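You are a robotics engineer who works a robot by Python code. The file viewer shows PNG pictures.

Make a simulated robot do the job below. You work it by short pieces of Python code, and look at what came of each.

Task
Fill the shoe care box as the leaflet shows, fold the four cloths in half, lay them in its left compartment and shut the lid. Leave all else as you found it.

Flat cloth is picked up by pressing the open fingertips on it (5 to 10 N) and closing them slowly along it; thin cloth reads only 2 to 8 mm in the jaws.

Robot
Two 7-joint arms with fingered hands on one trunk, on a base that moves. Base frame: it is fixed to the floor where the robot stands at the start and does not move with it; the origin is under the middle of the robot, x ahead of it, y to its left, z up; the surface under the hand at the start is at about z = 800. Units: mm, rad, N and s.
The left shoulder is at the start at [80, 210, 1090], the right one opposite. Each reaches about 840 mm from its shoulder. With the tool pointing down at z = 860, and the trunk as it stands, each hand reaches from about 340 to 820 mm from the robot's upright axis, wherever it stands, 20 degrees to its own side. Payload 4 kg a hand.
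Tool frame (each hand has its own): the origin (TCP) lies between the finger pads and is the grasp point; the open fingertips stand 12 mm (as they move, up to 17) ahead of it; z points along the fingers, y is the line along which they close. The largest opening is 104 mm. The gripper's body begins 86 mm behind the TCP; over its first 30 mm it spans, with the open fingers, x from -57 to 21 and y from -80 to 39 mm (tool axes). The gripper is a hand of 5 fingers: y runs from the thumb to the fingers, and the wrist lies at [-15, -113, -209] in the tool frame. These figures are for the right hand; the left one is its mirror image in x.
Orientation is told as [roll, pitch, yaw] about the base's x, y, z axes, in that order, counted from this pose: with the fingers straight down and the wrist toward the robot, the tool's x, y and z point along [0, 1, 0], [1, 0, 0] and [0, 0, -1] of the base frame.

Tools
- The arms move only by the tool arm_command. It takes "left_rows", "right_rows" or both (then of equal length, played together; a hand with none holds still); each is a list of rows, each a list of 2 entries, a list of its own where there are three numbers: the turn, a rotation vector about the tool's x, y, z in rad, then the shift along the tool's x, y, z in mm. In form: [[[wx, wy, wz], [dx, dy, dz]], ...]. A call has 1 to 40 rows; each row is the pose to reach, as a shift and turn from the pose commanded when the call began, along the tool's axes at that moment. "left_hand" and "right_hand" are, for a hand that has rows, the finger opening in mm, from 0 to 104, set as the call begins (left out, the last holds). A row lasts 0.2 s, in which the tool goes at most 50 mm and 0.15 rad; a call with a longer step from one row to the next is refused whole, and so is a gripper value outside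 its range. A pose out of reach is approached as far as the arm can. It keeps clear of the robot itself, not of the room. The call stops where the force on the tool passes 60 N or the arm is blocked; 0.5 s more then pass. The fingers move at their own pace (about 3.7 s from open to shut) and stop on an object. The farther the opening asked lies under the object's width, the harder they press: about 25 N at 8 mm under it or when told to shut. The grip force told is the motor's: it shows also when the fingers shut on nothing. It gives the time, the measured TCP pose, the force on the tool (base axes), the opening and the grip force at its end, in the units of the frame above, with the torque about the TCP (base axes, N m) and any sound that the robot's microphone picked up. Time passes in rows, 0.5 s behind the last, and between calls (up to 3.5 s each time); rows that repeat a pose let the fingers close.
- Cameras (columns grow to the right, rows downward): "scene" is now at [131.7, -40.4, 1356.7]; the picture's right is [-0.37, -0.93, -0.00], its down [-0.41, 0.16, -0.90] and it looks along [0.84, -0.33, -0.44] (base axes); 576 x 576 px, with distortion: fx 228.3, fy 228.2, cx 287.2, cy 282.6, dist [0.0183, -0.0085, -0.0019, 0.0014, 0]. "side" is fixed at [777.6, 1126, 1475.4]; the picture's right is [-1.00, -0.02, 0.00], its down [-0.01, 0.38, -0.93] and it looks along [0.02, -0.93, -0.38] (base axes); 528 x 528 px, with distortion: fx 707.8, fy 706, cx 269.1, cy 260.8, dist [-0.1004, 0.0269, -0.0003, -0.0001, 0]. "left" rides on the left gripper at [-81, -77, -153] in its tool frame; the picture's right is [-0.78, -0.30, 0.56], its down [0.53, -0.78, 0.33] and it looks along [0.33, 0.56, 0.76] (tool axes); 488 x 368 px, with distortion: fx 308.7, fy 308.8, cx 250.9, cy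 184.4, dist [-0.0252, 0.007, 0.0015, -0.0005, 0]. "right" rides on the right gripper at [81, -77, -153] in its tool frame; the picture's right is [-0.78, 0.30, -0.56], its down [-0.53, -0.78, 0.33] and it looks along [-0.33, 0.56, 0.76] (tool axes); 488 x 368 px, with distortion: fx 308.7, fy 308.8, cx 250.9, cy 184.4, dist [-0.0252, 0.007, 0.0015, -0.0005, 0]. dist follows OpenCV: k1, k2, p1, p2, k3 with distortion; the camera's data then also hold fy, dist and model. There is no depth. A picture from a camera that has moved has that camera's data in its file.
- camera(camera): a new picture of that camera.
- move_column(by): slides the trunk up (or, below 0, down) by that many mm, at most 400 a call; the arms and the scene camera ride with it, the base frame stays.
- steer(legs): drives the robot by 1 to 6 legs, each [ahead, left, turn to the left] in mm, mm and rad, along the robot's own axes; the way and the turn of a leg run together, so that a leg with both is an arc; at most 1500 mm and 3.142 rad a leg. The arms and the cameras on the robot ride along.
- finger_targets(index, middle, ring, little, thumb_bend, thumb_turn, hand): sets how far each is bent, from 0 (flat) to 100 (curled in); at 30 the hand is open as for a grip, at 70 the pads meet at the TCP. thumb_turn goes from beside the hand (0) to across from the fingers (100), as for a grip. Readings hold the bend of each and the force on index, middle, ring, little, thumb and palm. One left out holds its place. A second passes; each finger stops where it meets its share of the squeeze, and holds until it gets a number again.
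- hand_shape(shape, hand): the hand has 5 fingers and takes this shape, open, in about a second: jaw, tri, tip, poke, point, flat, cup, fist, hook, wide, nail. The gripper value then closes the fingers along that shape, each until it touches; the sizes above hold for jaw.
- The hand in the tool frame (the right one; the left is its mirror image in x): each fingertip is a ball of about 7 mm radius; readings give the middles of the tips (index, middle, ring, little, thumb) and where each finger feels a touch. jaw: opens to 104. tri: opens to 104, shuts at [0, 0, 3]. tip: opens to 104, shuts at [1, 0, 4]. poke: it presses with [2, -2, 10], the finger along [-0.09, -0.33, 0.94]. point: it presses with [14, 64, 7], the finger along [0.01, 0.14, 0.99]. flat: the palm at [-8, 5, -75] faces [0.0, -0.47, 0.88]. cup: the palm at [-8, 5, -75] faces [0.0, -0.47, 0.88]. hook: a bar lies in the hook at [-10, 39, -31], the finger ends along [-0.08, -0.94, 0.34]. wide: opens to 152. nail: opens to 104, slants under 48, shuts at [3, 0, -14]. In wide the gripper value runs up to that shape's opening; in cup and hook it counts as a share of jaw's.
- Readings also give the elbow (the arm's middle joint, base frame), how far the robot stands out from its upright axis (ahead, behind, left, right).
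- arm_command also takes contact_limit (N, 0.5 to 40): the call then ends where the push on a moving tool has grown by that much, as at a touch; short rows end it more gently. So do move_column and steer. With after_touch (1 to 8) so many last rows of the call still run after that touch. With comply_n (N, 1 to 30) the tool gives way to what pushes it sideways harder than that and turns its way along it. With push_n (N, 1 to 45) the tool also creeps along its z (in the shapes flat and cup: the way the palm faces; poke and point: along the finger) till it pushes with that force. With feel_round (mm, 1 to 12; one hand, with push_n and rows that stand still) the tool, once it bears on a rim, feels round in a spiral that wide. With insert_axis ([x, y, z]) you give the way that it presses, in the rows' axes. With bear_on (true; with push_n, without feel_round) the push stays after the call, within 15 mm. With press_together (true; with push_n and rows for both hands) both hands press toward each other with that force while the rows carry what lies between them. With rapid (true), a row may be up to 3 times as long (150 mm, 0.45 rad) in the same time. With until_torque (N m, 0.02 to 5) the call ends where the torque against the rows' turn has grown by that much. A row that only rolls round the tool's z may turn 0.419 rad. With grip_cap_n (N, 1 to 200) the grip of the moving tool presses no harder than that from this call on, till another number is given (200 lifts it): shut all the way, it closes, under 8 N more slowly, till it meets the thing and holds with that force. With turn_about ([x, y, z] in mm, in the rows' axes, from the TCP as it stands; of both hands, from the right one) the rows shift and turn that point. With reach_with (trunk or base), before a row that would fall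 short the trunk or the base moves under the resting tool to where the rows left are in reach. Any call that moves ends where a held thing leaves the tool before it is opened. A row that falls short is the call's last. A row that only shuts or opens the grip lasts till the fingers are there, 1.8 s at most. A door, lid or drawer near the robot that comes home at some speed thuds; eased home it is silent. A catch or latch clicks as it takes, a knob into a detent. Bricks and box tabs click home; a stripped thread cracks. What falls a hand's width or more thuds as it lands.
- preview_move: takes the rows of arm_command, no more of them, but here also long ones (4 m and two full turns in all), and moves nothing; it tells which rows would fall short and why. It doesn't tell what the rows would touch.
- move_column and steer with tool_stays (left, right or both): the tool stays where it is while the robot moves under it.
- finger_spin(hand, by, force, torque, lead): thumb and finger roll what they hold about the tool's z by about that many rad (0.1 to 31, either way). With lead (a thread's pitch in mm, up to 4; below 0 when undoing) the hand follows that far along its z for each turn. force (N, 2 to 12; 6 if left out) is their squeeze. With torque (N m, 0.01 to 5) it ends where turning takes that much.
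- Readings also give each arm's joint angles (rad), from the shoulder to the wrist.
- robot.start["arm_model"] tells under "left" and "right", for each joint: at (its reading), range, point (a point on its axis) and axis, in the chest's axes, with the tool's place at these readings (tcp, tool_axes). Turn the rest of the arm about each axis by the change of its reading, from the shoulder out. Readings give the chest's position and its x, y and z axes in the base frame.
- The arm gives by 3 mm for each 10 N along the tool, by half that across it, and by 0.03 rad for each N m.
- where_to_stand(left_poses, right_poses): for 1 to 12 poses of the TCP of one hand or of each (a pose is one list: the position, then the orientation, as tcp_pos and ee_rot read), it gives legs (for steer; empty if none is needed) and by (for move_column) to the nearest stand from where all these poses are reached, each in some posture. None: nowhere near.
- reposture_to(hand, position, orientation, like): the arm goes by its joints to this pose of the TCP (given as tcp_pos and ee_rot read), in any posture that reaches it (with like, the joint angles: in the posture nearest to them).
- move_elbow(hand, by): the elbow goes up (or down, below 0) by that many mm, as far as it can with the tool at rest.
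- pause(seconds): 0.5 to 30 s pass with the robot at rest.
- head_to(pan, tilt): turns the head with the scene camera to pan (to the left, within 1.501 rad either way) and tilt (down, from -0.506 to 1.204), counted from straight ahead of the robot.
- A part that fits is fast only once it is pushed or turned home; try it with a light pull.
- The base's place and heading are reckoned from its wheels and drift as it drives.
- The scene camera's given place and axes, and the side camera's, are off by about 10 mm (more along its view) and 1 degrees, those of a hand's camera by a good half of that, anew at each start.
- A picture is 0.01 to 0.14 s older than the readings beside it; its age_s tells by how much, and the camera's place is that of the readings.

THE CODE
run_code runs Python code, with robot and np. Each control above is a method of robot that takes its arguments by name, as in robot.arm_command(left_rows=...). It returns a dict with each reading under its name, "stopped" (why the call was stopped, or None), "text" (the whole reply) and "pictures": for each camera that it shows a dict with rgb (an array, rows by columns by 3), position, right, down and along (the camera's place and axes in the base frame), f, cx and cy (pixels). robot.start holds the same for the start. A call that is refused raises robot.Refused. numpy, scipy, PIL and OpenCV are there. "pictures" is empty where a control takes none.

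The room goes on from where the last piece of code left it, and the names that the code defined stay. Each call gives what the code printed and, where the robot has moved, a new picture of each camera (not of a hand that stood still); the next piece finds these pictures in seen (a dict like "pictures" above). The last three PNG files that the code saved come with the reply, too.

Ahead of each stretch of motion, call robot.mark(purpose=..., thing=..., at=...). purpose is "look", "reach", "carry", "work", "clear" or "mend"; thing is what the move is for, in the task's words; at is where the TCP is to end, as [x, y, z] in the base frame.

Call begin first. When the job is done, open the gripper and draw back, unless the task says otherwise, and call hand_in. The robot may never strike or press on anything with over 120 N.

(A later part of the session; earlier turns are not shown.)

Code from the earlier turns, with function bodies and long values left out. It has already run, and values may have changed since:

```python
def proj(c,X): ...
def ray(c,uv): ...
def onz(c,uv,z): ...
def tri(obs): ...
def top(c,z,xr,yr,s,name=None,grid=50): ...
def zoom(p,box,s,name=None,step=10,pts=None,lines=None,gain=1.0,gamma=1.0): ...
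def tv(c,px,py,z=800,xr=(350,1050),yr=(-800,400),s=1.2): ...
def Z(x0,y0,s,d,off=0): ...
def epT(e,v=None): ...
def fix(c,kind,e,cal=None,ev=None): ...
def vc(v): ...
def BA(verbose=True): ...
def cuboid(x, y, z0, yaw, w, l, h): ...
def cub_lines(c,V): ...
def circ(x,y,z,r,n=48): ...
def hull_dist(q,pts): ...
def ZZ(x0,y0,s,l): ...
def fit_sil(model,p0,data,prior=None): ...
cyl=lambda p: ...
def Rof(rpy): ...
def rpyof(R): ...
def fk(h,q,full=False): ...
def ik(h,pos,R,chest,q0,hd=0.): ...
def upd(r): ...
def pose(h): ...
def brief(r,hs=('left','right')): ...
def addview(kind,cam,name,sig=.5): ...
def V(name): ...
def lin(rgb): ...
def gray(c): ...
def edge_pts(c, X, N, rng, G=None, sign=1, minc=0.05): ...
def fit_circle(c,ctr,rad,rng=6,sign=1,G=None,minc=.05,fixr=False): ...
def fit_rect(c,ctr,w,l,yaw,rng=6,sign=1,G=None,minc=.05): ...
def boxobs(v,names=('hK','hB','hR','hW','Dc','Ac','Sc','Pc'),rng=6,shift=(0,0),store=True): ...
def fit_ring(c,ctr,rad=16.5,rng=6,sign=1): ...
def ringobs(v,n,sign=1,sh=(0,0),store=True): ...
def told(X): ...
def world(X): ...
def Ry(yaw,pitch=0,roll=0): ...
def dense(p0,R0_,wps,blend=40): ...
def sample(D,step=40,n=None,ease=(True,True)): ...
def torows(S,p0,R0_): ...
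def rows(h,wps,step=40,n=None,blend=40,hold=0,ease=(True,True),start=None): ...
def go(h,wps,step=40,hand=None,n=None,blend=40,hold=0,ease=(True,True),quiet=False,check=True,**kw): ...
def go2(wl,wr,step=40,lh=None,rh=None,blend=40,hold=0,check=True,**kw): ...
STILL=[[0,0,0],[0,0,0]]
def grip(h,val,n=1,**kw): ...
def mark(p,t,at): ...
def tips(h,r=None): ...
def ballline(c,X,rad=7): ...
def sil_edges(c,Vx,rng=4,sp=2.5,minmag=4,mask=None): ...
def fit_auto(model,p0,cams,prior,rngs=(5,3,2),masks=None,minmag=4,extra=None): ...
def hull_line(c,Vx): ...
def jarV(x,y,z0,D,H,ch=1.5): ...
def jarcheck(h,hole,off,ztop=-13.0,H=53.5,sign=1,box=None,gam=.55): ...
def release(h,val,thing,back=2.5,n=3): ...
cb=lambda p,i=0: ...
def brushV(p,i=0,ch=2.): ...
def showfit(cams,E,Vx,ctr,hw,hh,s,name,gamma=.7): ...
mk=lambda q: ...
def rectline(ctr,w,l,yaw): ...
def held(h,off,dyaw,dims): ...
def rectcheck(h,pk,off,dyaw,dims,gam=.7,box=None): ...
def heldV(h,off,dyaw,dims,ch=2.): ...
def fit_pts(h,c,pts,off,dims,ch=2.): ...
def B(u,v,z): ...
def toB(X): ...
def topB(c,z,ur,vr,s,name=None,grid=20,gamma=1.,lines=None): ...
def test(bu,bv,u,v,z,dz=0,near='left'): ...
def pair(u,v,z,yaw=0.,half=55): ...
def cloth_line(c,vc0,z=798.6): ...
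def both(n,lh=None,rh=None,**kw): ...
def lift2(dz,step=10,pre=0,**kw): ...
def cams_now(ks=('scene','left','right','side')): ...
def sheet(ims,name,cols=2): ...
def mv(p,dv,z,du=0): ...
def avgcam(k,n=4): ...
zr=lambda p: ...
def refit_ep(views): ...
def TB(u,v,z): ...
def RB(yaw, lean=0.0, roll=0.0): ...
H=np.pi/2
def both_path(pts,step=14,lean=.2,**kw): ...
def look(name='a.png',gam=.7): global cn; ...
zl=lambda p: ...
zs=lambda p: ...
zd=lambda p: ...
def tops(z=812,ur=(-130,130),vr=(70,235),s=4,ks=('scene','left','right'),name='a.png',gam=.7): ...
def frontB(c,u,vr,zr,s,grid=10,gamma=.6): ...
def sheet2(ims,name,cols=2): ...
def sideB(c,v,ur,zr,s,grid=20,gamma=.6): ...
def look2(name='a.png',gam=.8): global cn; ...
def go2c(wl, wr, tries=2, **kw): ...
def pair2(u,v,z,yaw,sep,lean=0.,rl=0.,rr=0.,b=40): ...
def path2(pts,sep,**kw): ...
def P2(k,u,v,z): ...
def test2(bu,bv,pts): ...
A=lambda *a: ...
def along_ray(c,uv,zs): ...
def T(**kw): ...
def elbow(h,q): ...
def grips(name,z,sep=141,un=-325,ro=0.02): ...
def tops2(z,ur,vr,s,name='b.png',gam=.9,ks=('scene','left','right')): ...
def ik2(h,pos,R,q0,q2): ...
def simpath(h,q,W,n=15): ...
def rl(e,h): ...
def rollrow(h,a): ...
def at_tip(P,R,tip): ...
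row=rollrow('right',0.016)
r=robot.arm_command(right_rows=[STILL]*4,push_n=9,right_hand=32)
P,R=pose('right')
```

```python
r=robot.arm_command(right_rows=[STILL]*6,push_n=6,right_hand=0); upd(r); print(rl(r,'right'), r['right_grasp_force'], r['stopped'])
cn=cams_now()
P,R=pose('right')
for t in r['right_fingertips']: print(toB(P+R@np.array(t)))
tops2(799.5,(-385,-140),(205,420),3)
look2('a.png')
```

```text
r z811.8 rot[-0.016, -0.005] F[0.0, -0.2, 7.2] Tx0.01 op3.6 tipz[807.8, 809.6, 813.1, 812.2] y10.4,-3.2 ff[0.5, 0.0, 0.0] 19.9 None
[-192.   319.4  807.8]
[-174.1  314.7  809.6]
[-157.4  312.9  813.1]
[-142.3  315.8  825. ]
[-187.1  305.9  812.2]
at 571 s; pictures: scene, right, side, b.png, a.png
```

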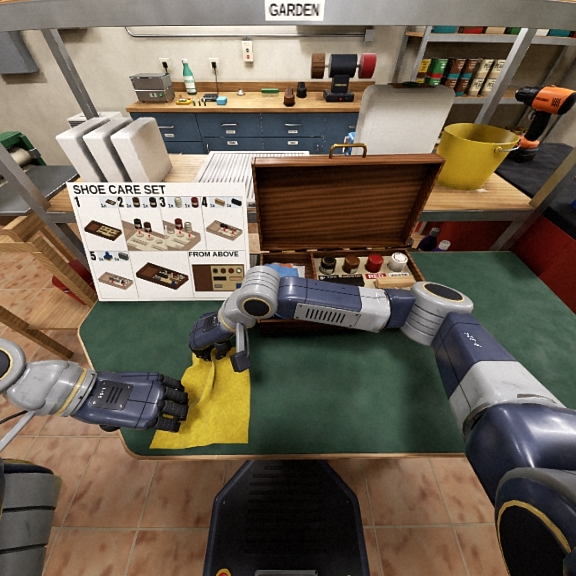

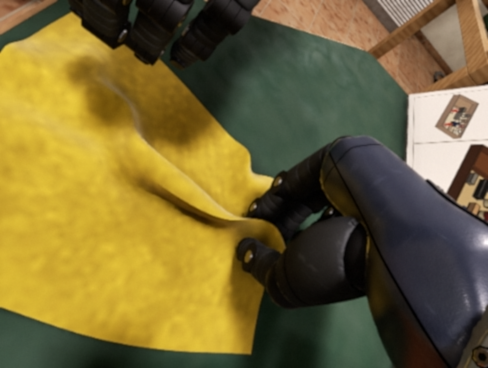

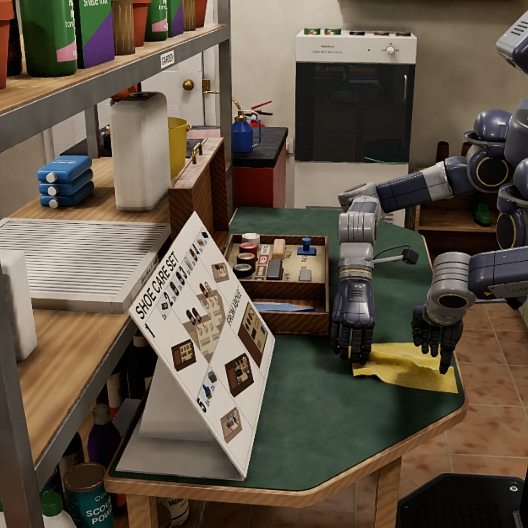

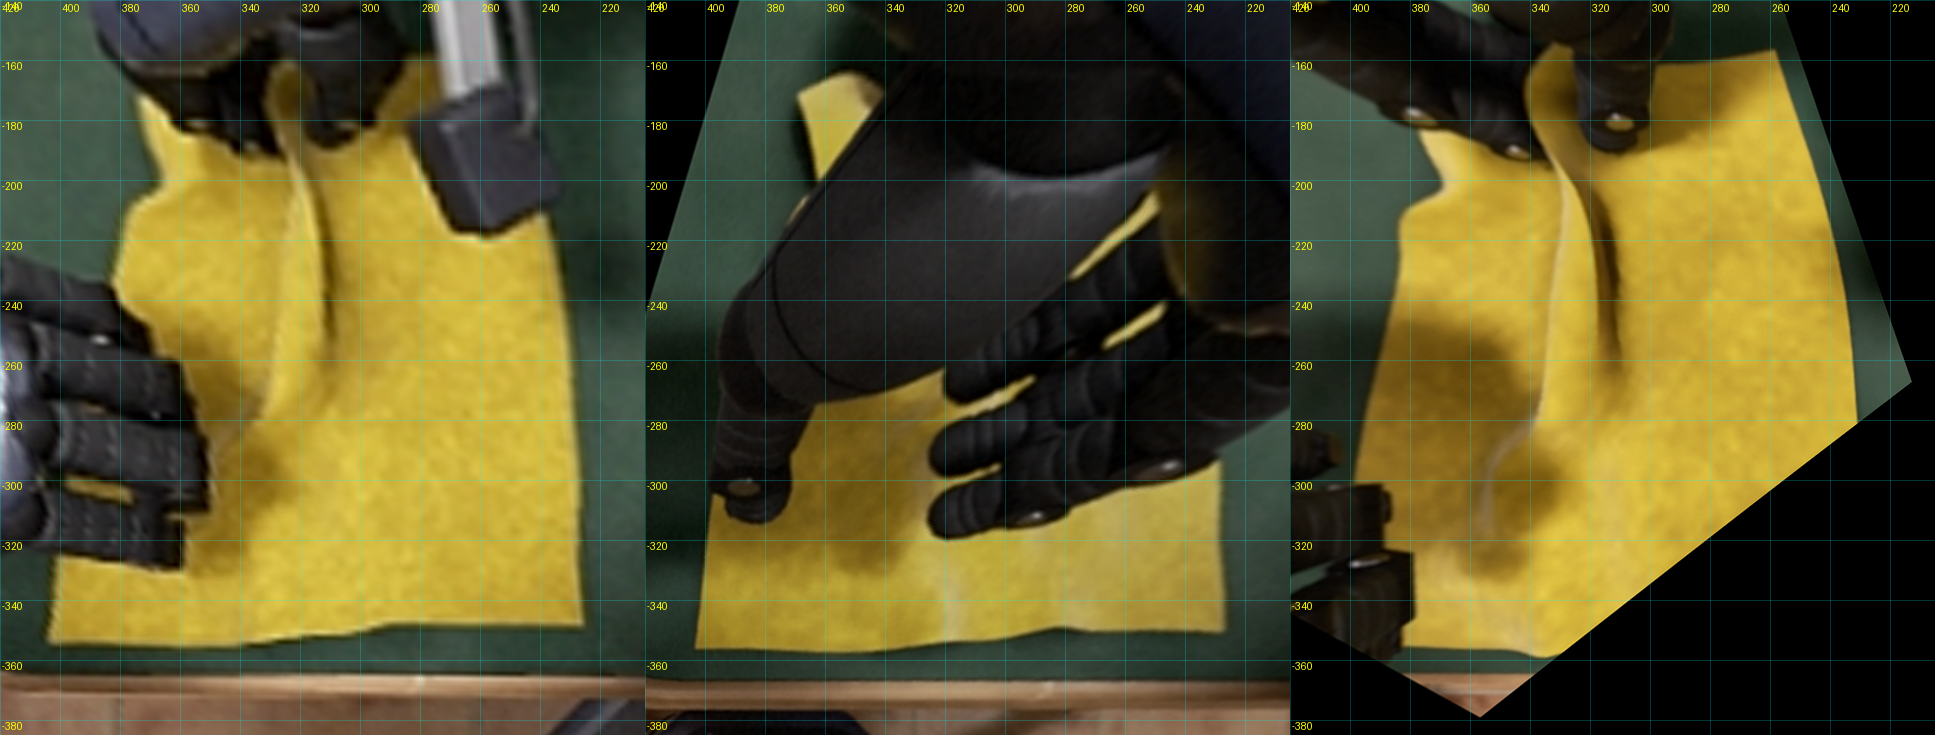

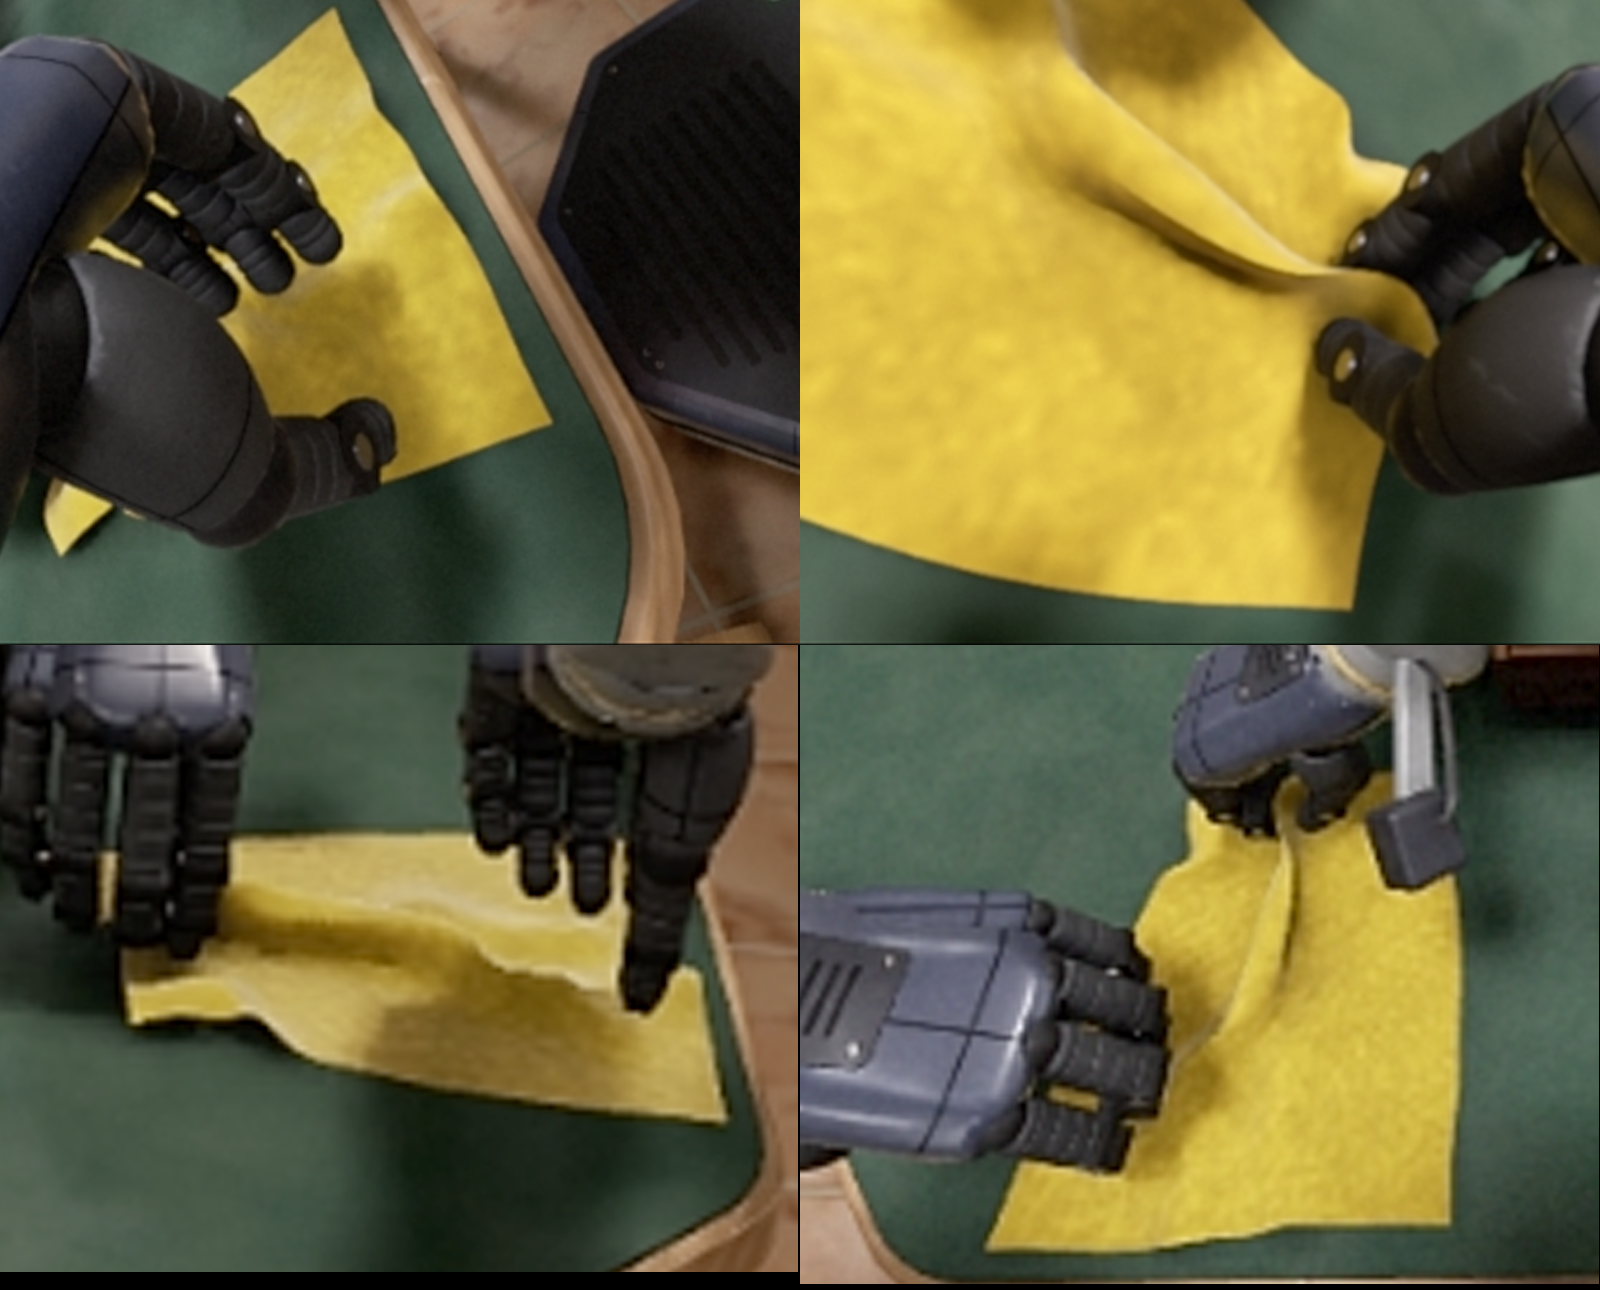

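```python
mark('work','yellow cloth',TB(-184,310,838))
r=go('right',[(TB(-184,310,838),RB(H+.03,0.02,0))],step=7,quiet=True); print(rl(r,'right'), r['right_grasp_force'], r['stopped'])
cn=cams_now()
tops2(799.5,(-385,-140),(205,420),3)
look2('a.png')
```

```text
r z836.2 rot[-0.017, 0.007] F[-0.1, -1.5, 1.9] Tx0.09 op1.6 tipz[832.0, 833.3, 836.7, 835.4] y10.4,-3.5 ff[0.0, 0.1, 0.1] 19.8 None
at 573 s; pictures: scene, right, side, b.png, a.png
```

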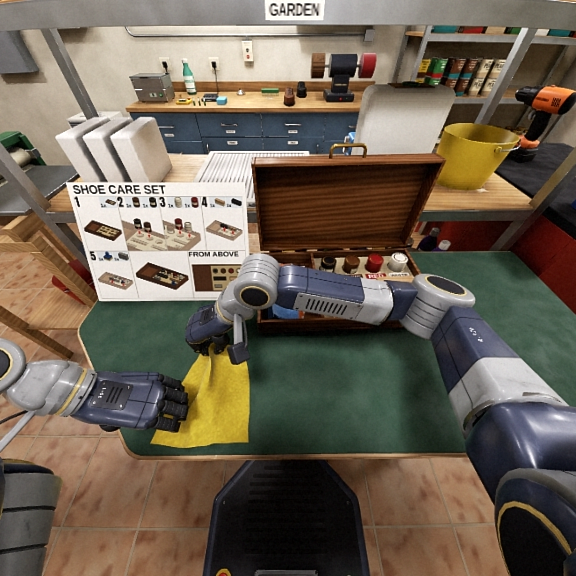

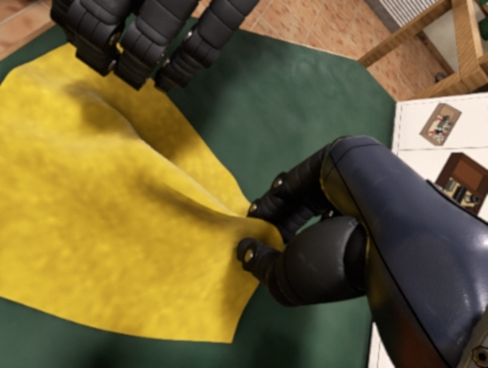

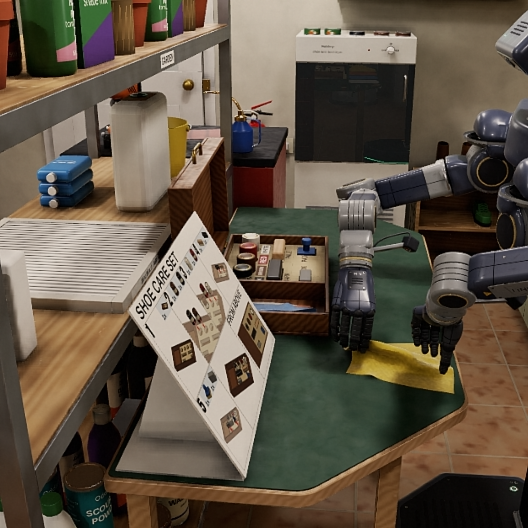

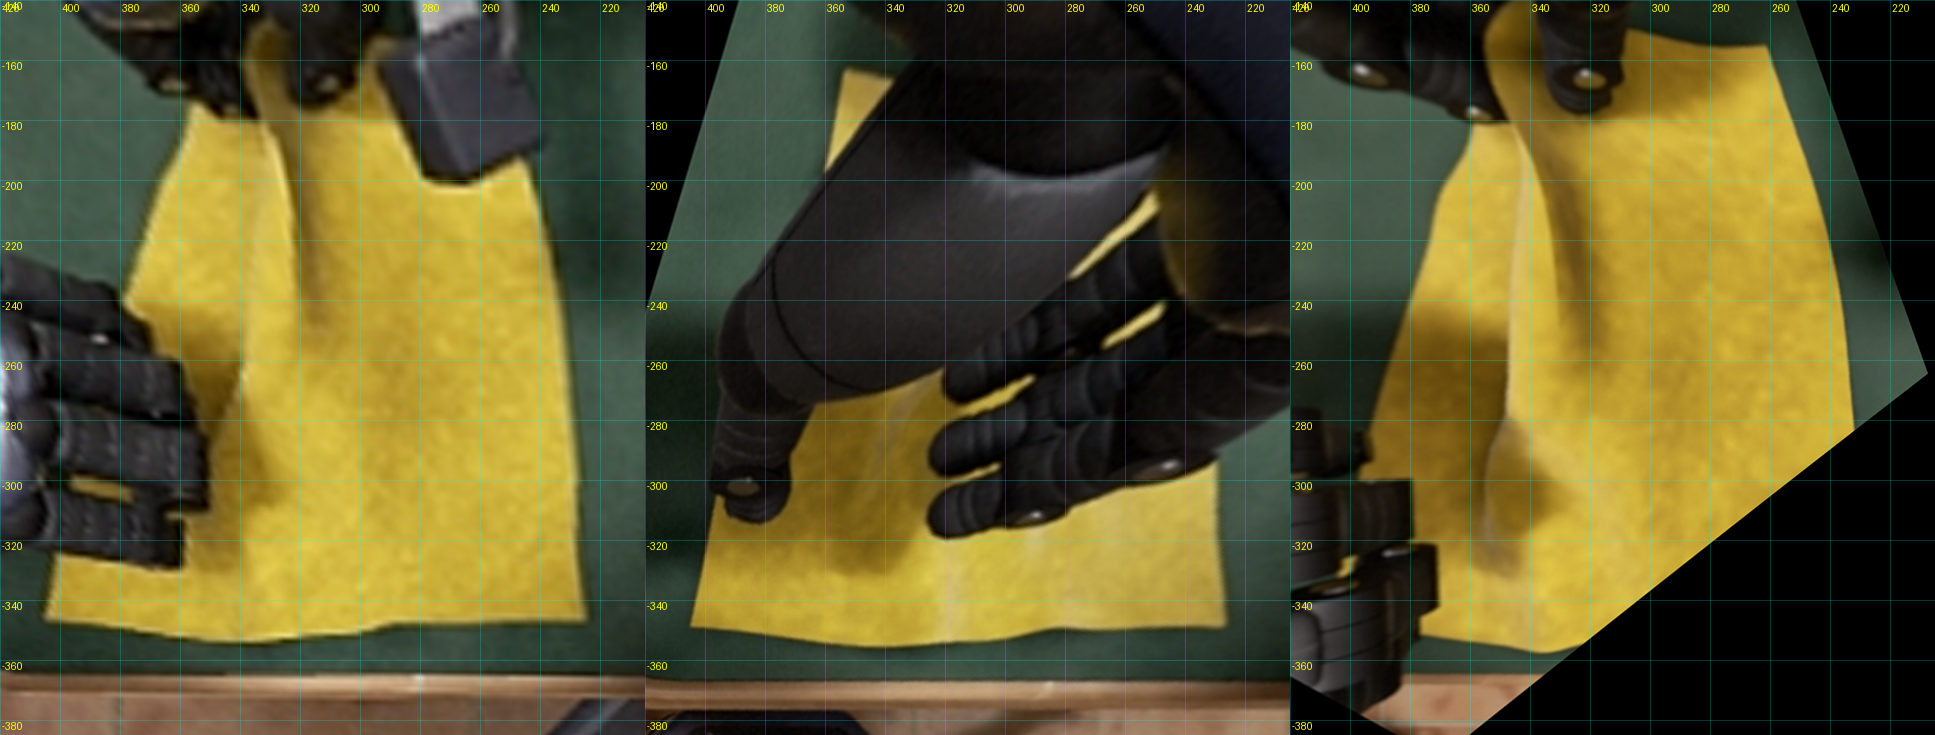

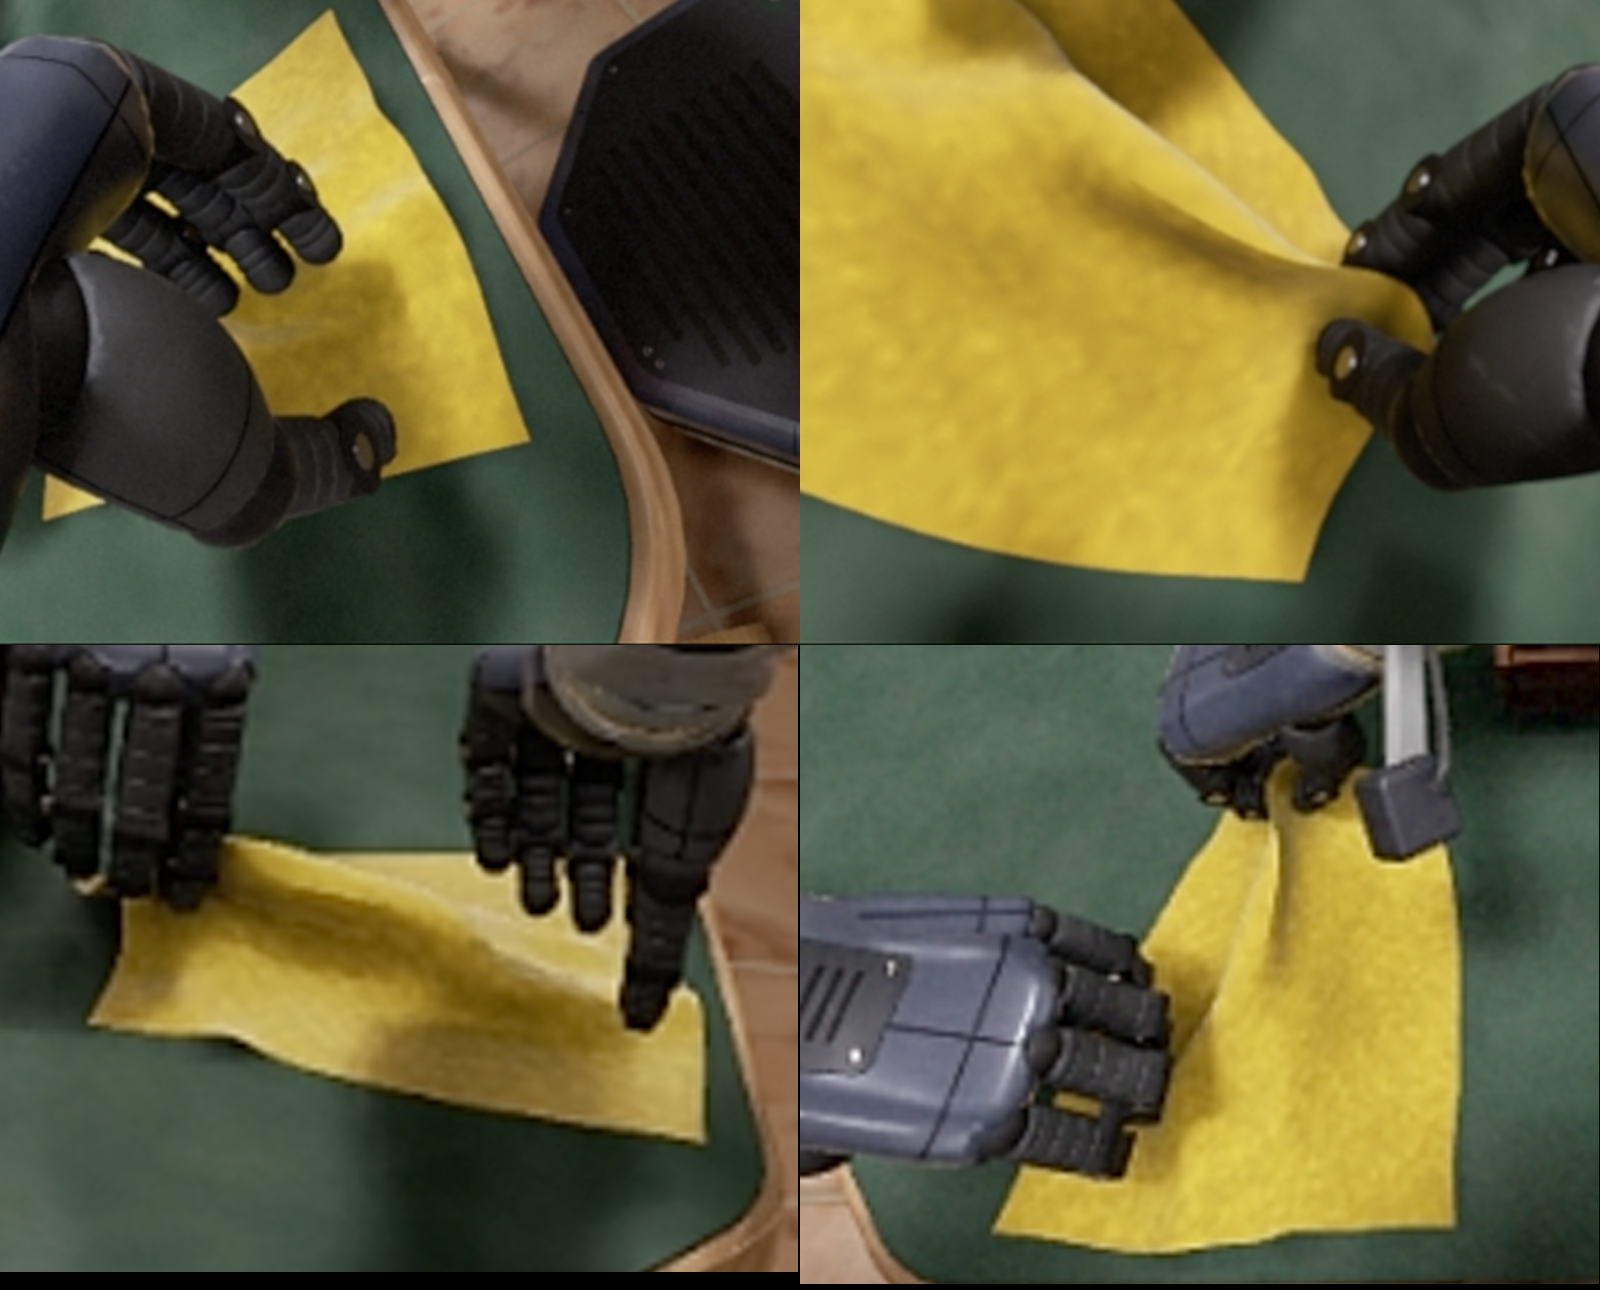

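```python
mark('reach','yellow cloth',TB(-320,316,838))
r=go2([(TB(-320,316,840),RB(-H,0,0))],[(TB(-184,310,862),RB(H+.03,0.04,0))],step=14,lh=48)
print(rl(r,'left')); print(rl(r,'right'))
cn=cams_now()
tops2(799.5,(-385,-140),(205,420),3)
look2('a.png')
```

```text
rows 7
t 574.6 stopped None base [276.9, -165.4, -0.097] chest [276.6, -163.4, 1094.1]
  left [503.7, -26.5, 840.2] [0.002, -0.005, -1.653] F [-2.5, 0.0, -0.4] T [0.02, -0.28, 0.04] open 45.2 grip 0.1 jaw ff [0.1, 0.1, 0.1, 0.0, 0.0, 0.0]
    tips [[-5.6, 31.0, 4.0], [11.3, 32.1, 4.3], [28.1, 31.6, 0.2], [42.0, 34.2, -12.2], [0.2, -31.7, 3.2]] q [1.531, 1.791, -1.951, 2.449, 2.014, -0.709, -1.025] elb [393.0, 329.0, 1167.0]
  right [639.0, -42.8, 862.3] [-0.042, 0.002, 1.52] F [-0.7, -0.4, 0.9] T [-0.06, -0.13, 0.02] open 1.6 grip 20.1 jaw ff [0.1, 0.0, 0.0, 0.0, 0.0, 0.0]
    tips [[6.4, 10.4, 4.0], [-11.7, 4.0, 3.1], [-27.2, 0.8, 0.0], [-42.8, 3.0, -11.6], [1.2, -3.5, 0.8]] q [0.079, 1.271, -1.365, 1.655, 1.307, -1.145, -0.115] elb [613.0, -448.0, 1002.0]
  > left joints allow a turn about the tool's z of: [1.571, 0.0]
  > right joints allow a turn about the tool's z of: [1.92, -2.618]
l z840.2 rot[0.002, -0.005] F[-2.5, 0.0, -0.4] Tx0.02 op45.2 tipz[836.3, 836.1, 840.2, 836.8] y31.0,-31.7 ff[0.1, 0.1, 0.0]
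r z862.3 rot[-0.042, 0.002] F[-0.7, -0.4, 0.9] Tx-0.06 op1.6 tipz[858.0, 859.7, 863.4, 861.5] y10.4,-3.5 ff[0.1, 0.0, 0.0]
at 575 s; pictures: scene, right, left, side, b.png, a.png
```

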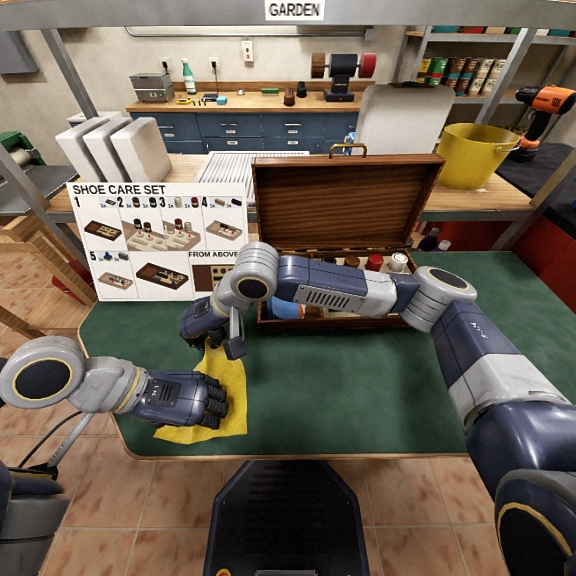

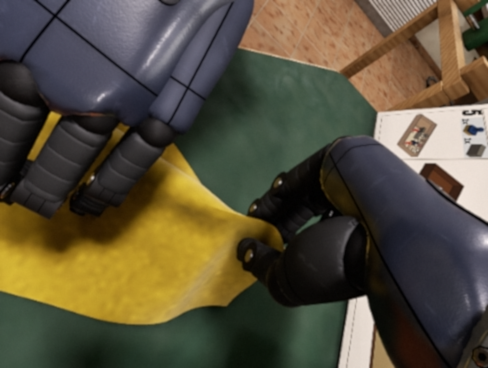

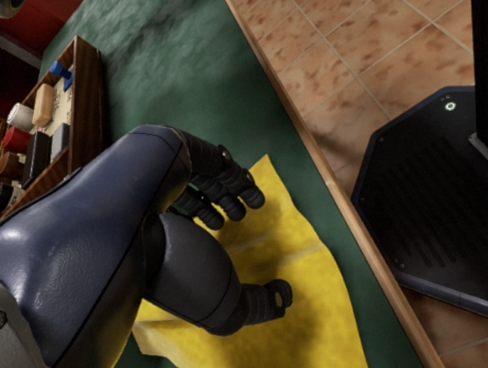

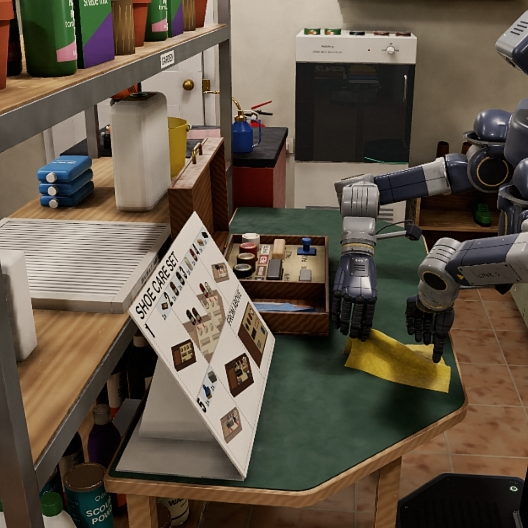

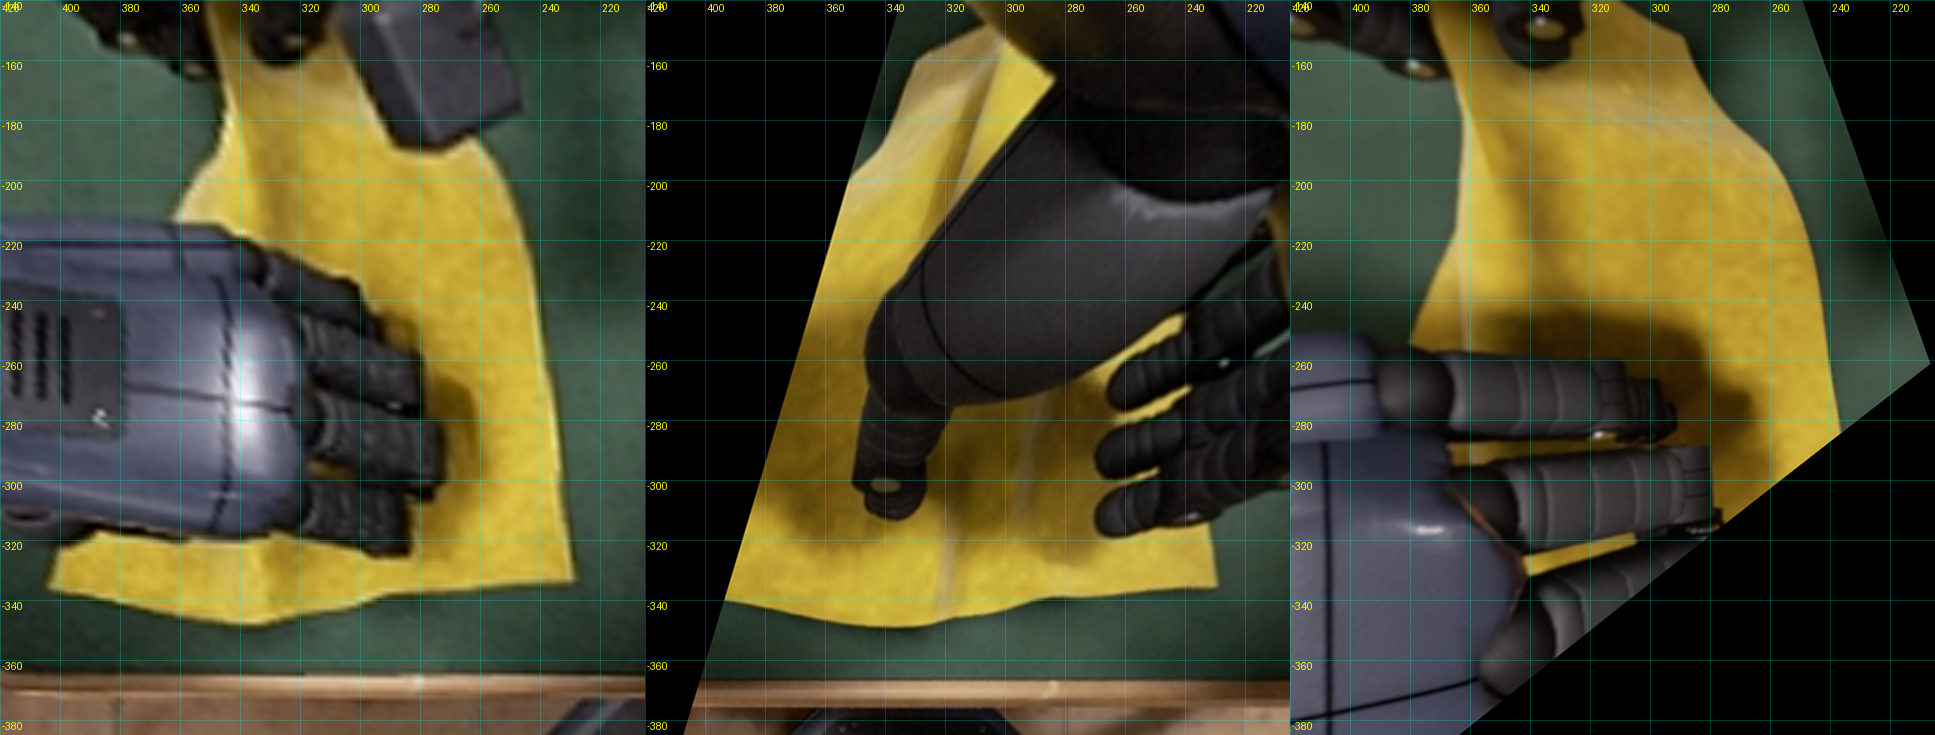

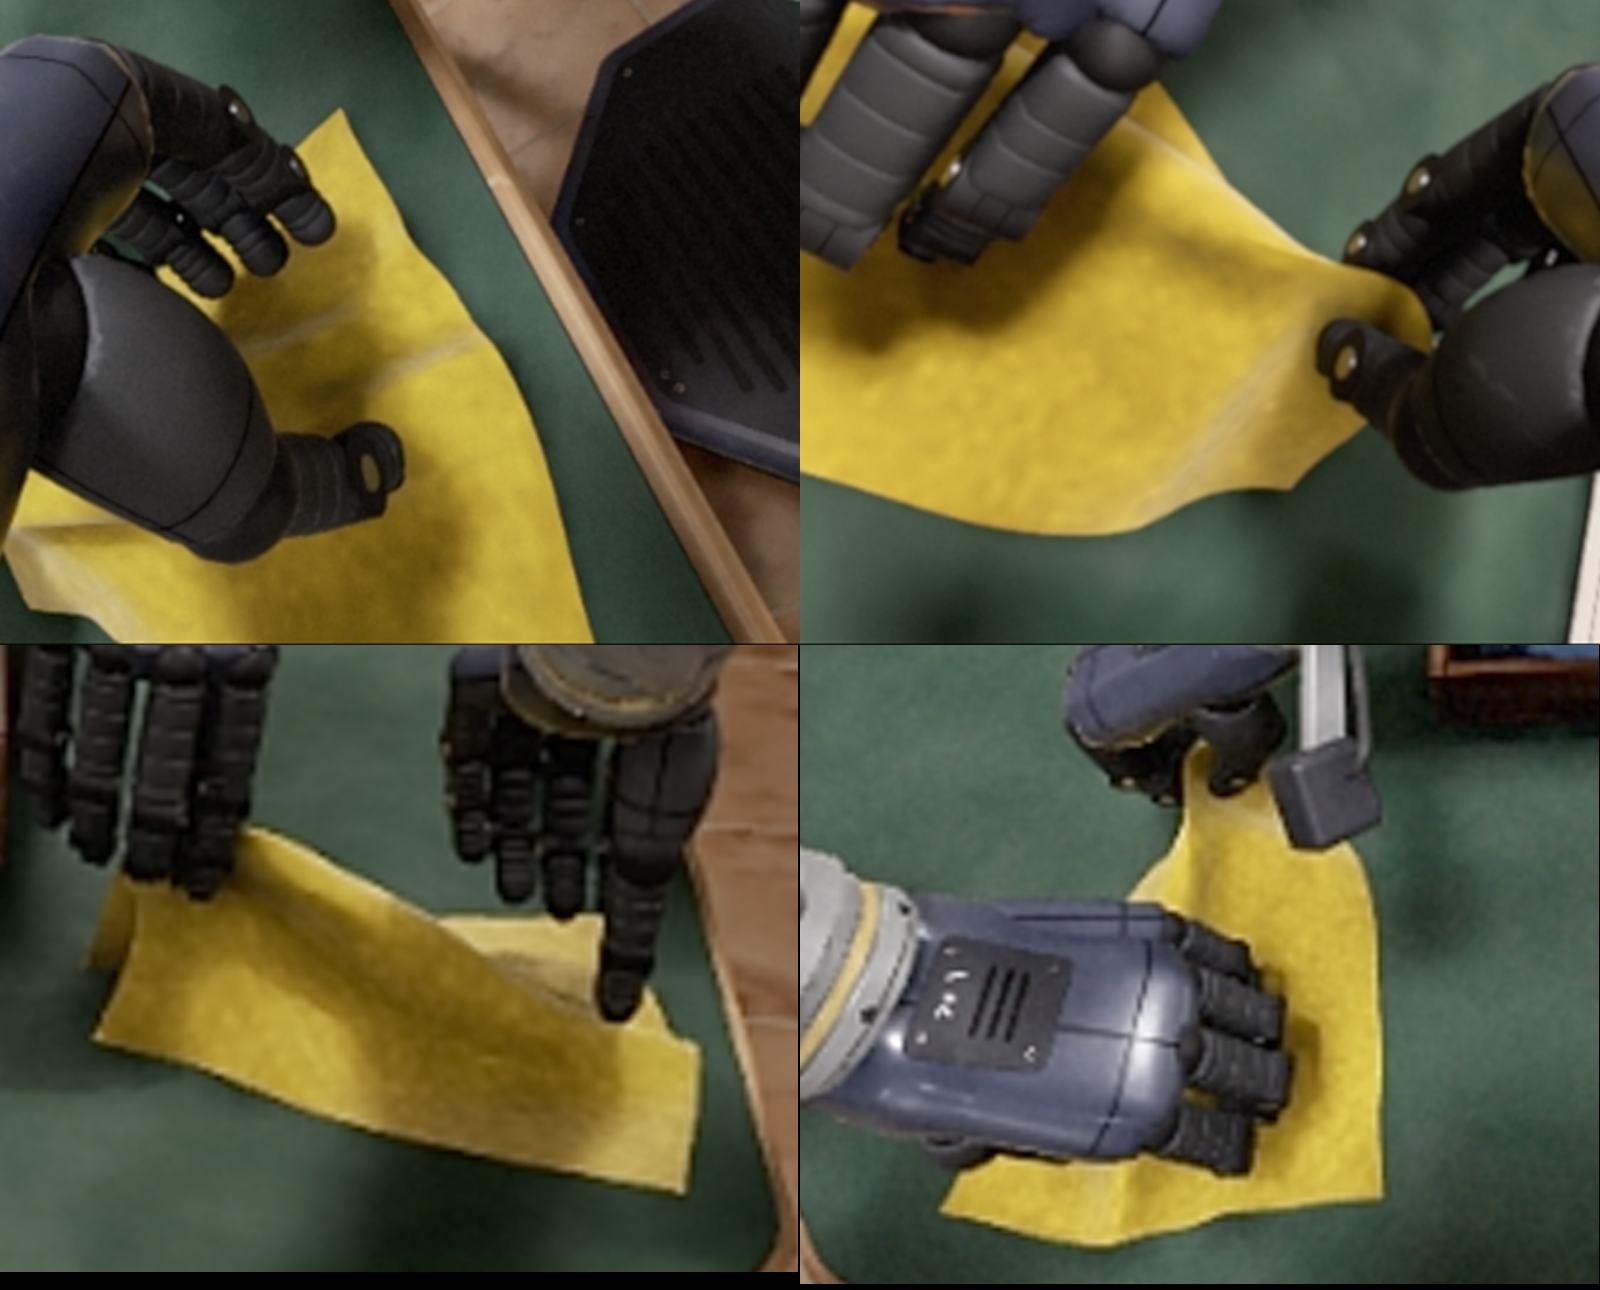

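```python
mark('reach','yellow cloth',TB(-317,314,812))
r=go('left',[(TB(-317,314,814),RB(-H,0,0))],step=5,hand=28,quiet=True); print(rl(r,'left'))
r=robot.arm_command(left_rows=[STILL]*5,push_n=7); upd(r); print(rl(r,'left'))
cn=cams_now()
P,R=pose('left')
for t in r['left_fingertips']: print(toB(P+R@np.array(t)))
tops2(799.5,(-385,-140),(205,420),3)
look2('a.png')
```

```text
l z813.5 rot[-0.002, 0.002] F[-0.9, 0.9, 1.2] Tx0.01 op28.8 tipz[810.3, 808.9, 814.0, 810.0] y22.2,-22.2 ff[0.0, 0.1, 0.0]
l z812.0 rot[0.0, -0.002] F[-0.1, 0.0, 4.9] Tx-0.03 op28.4 tipz[808.0, 807.5, 812.6, 808.5] y20.0,-22.2 ff[0.0, 0.0, 0.0]
[-323.3  292.2  808. ]
[-305.8  291.4  807.5]
[-289.2  291.6  812.6]
[-274.6  288.3  824. ]
[-317.4  334.5  808.5]
at 578 s; pictures: scene, left, side, b.png, a.png
```

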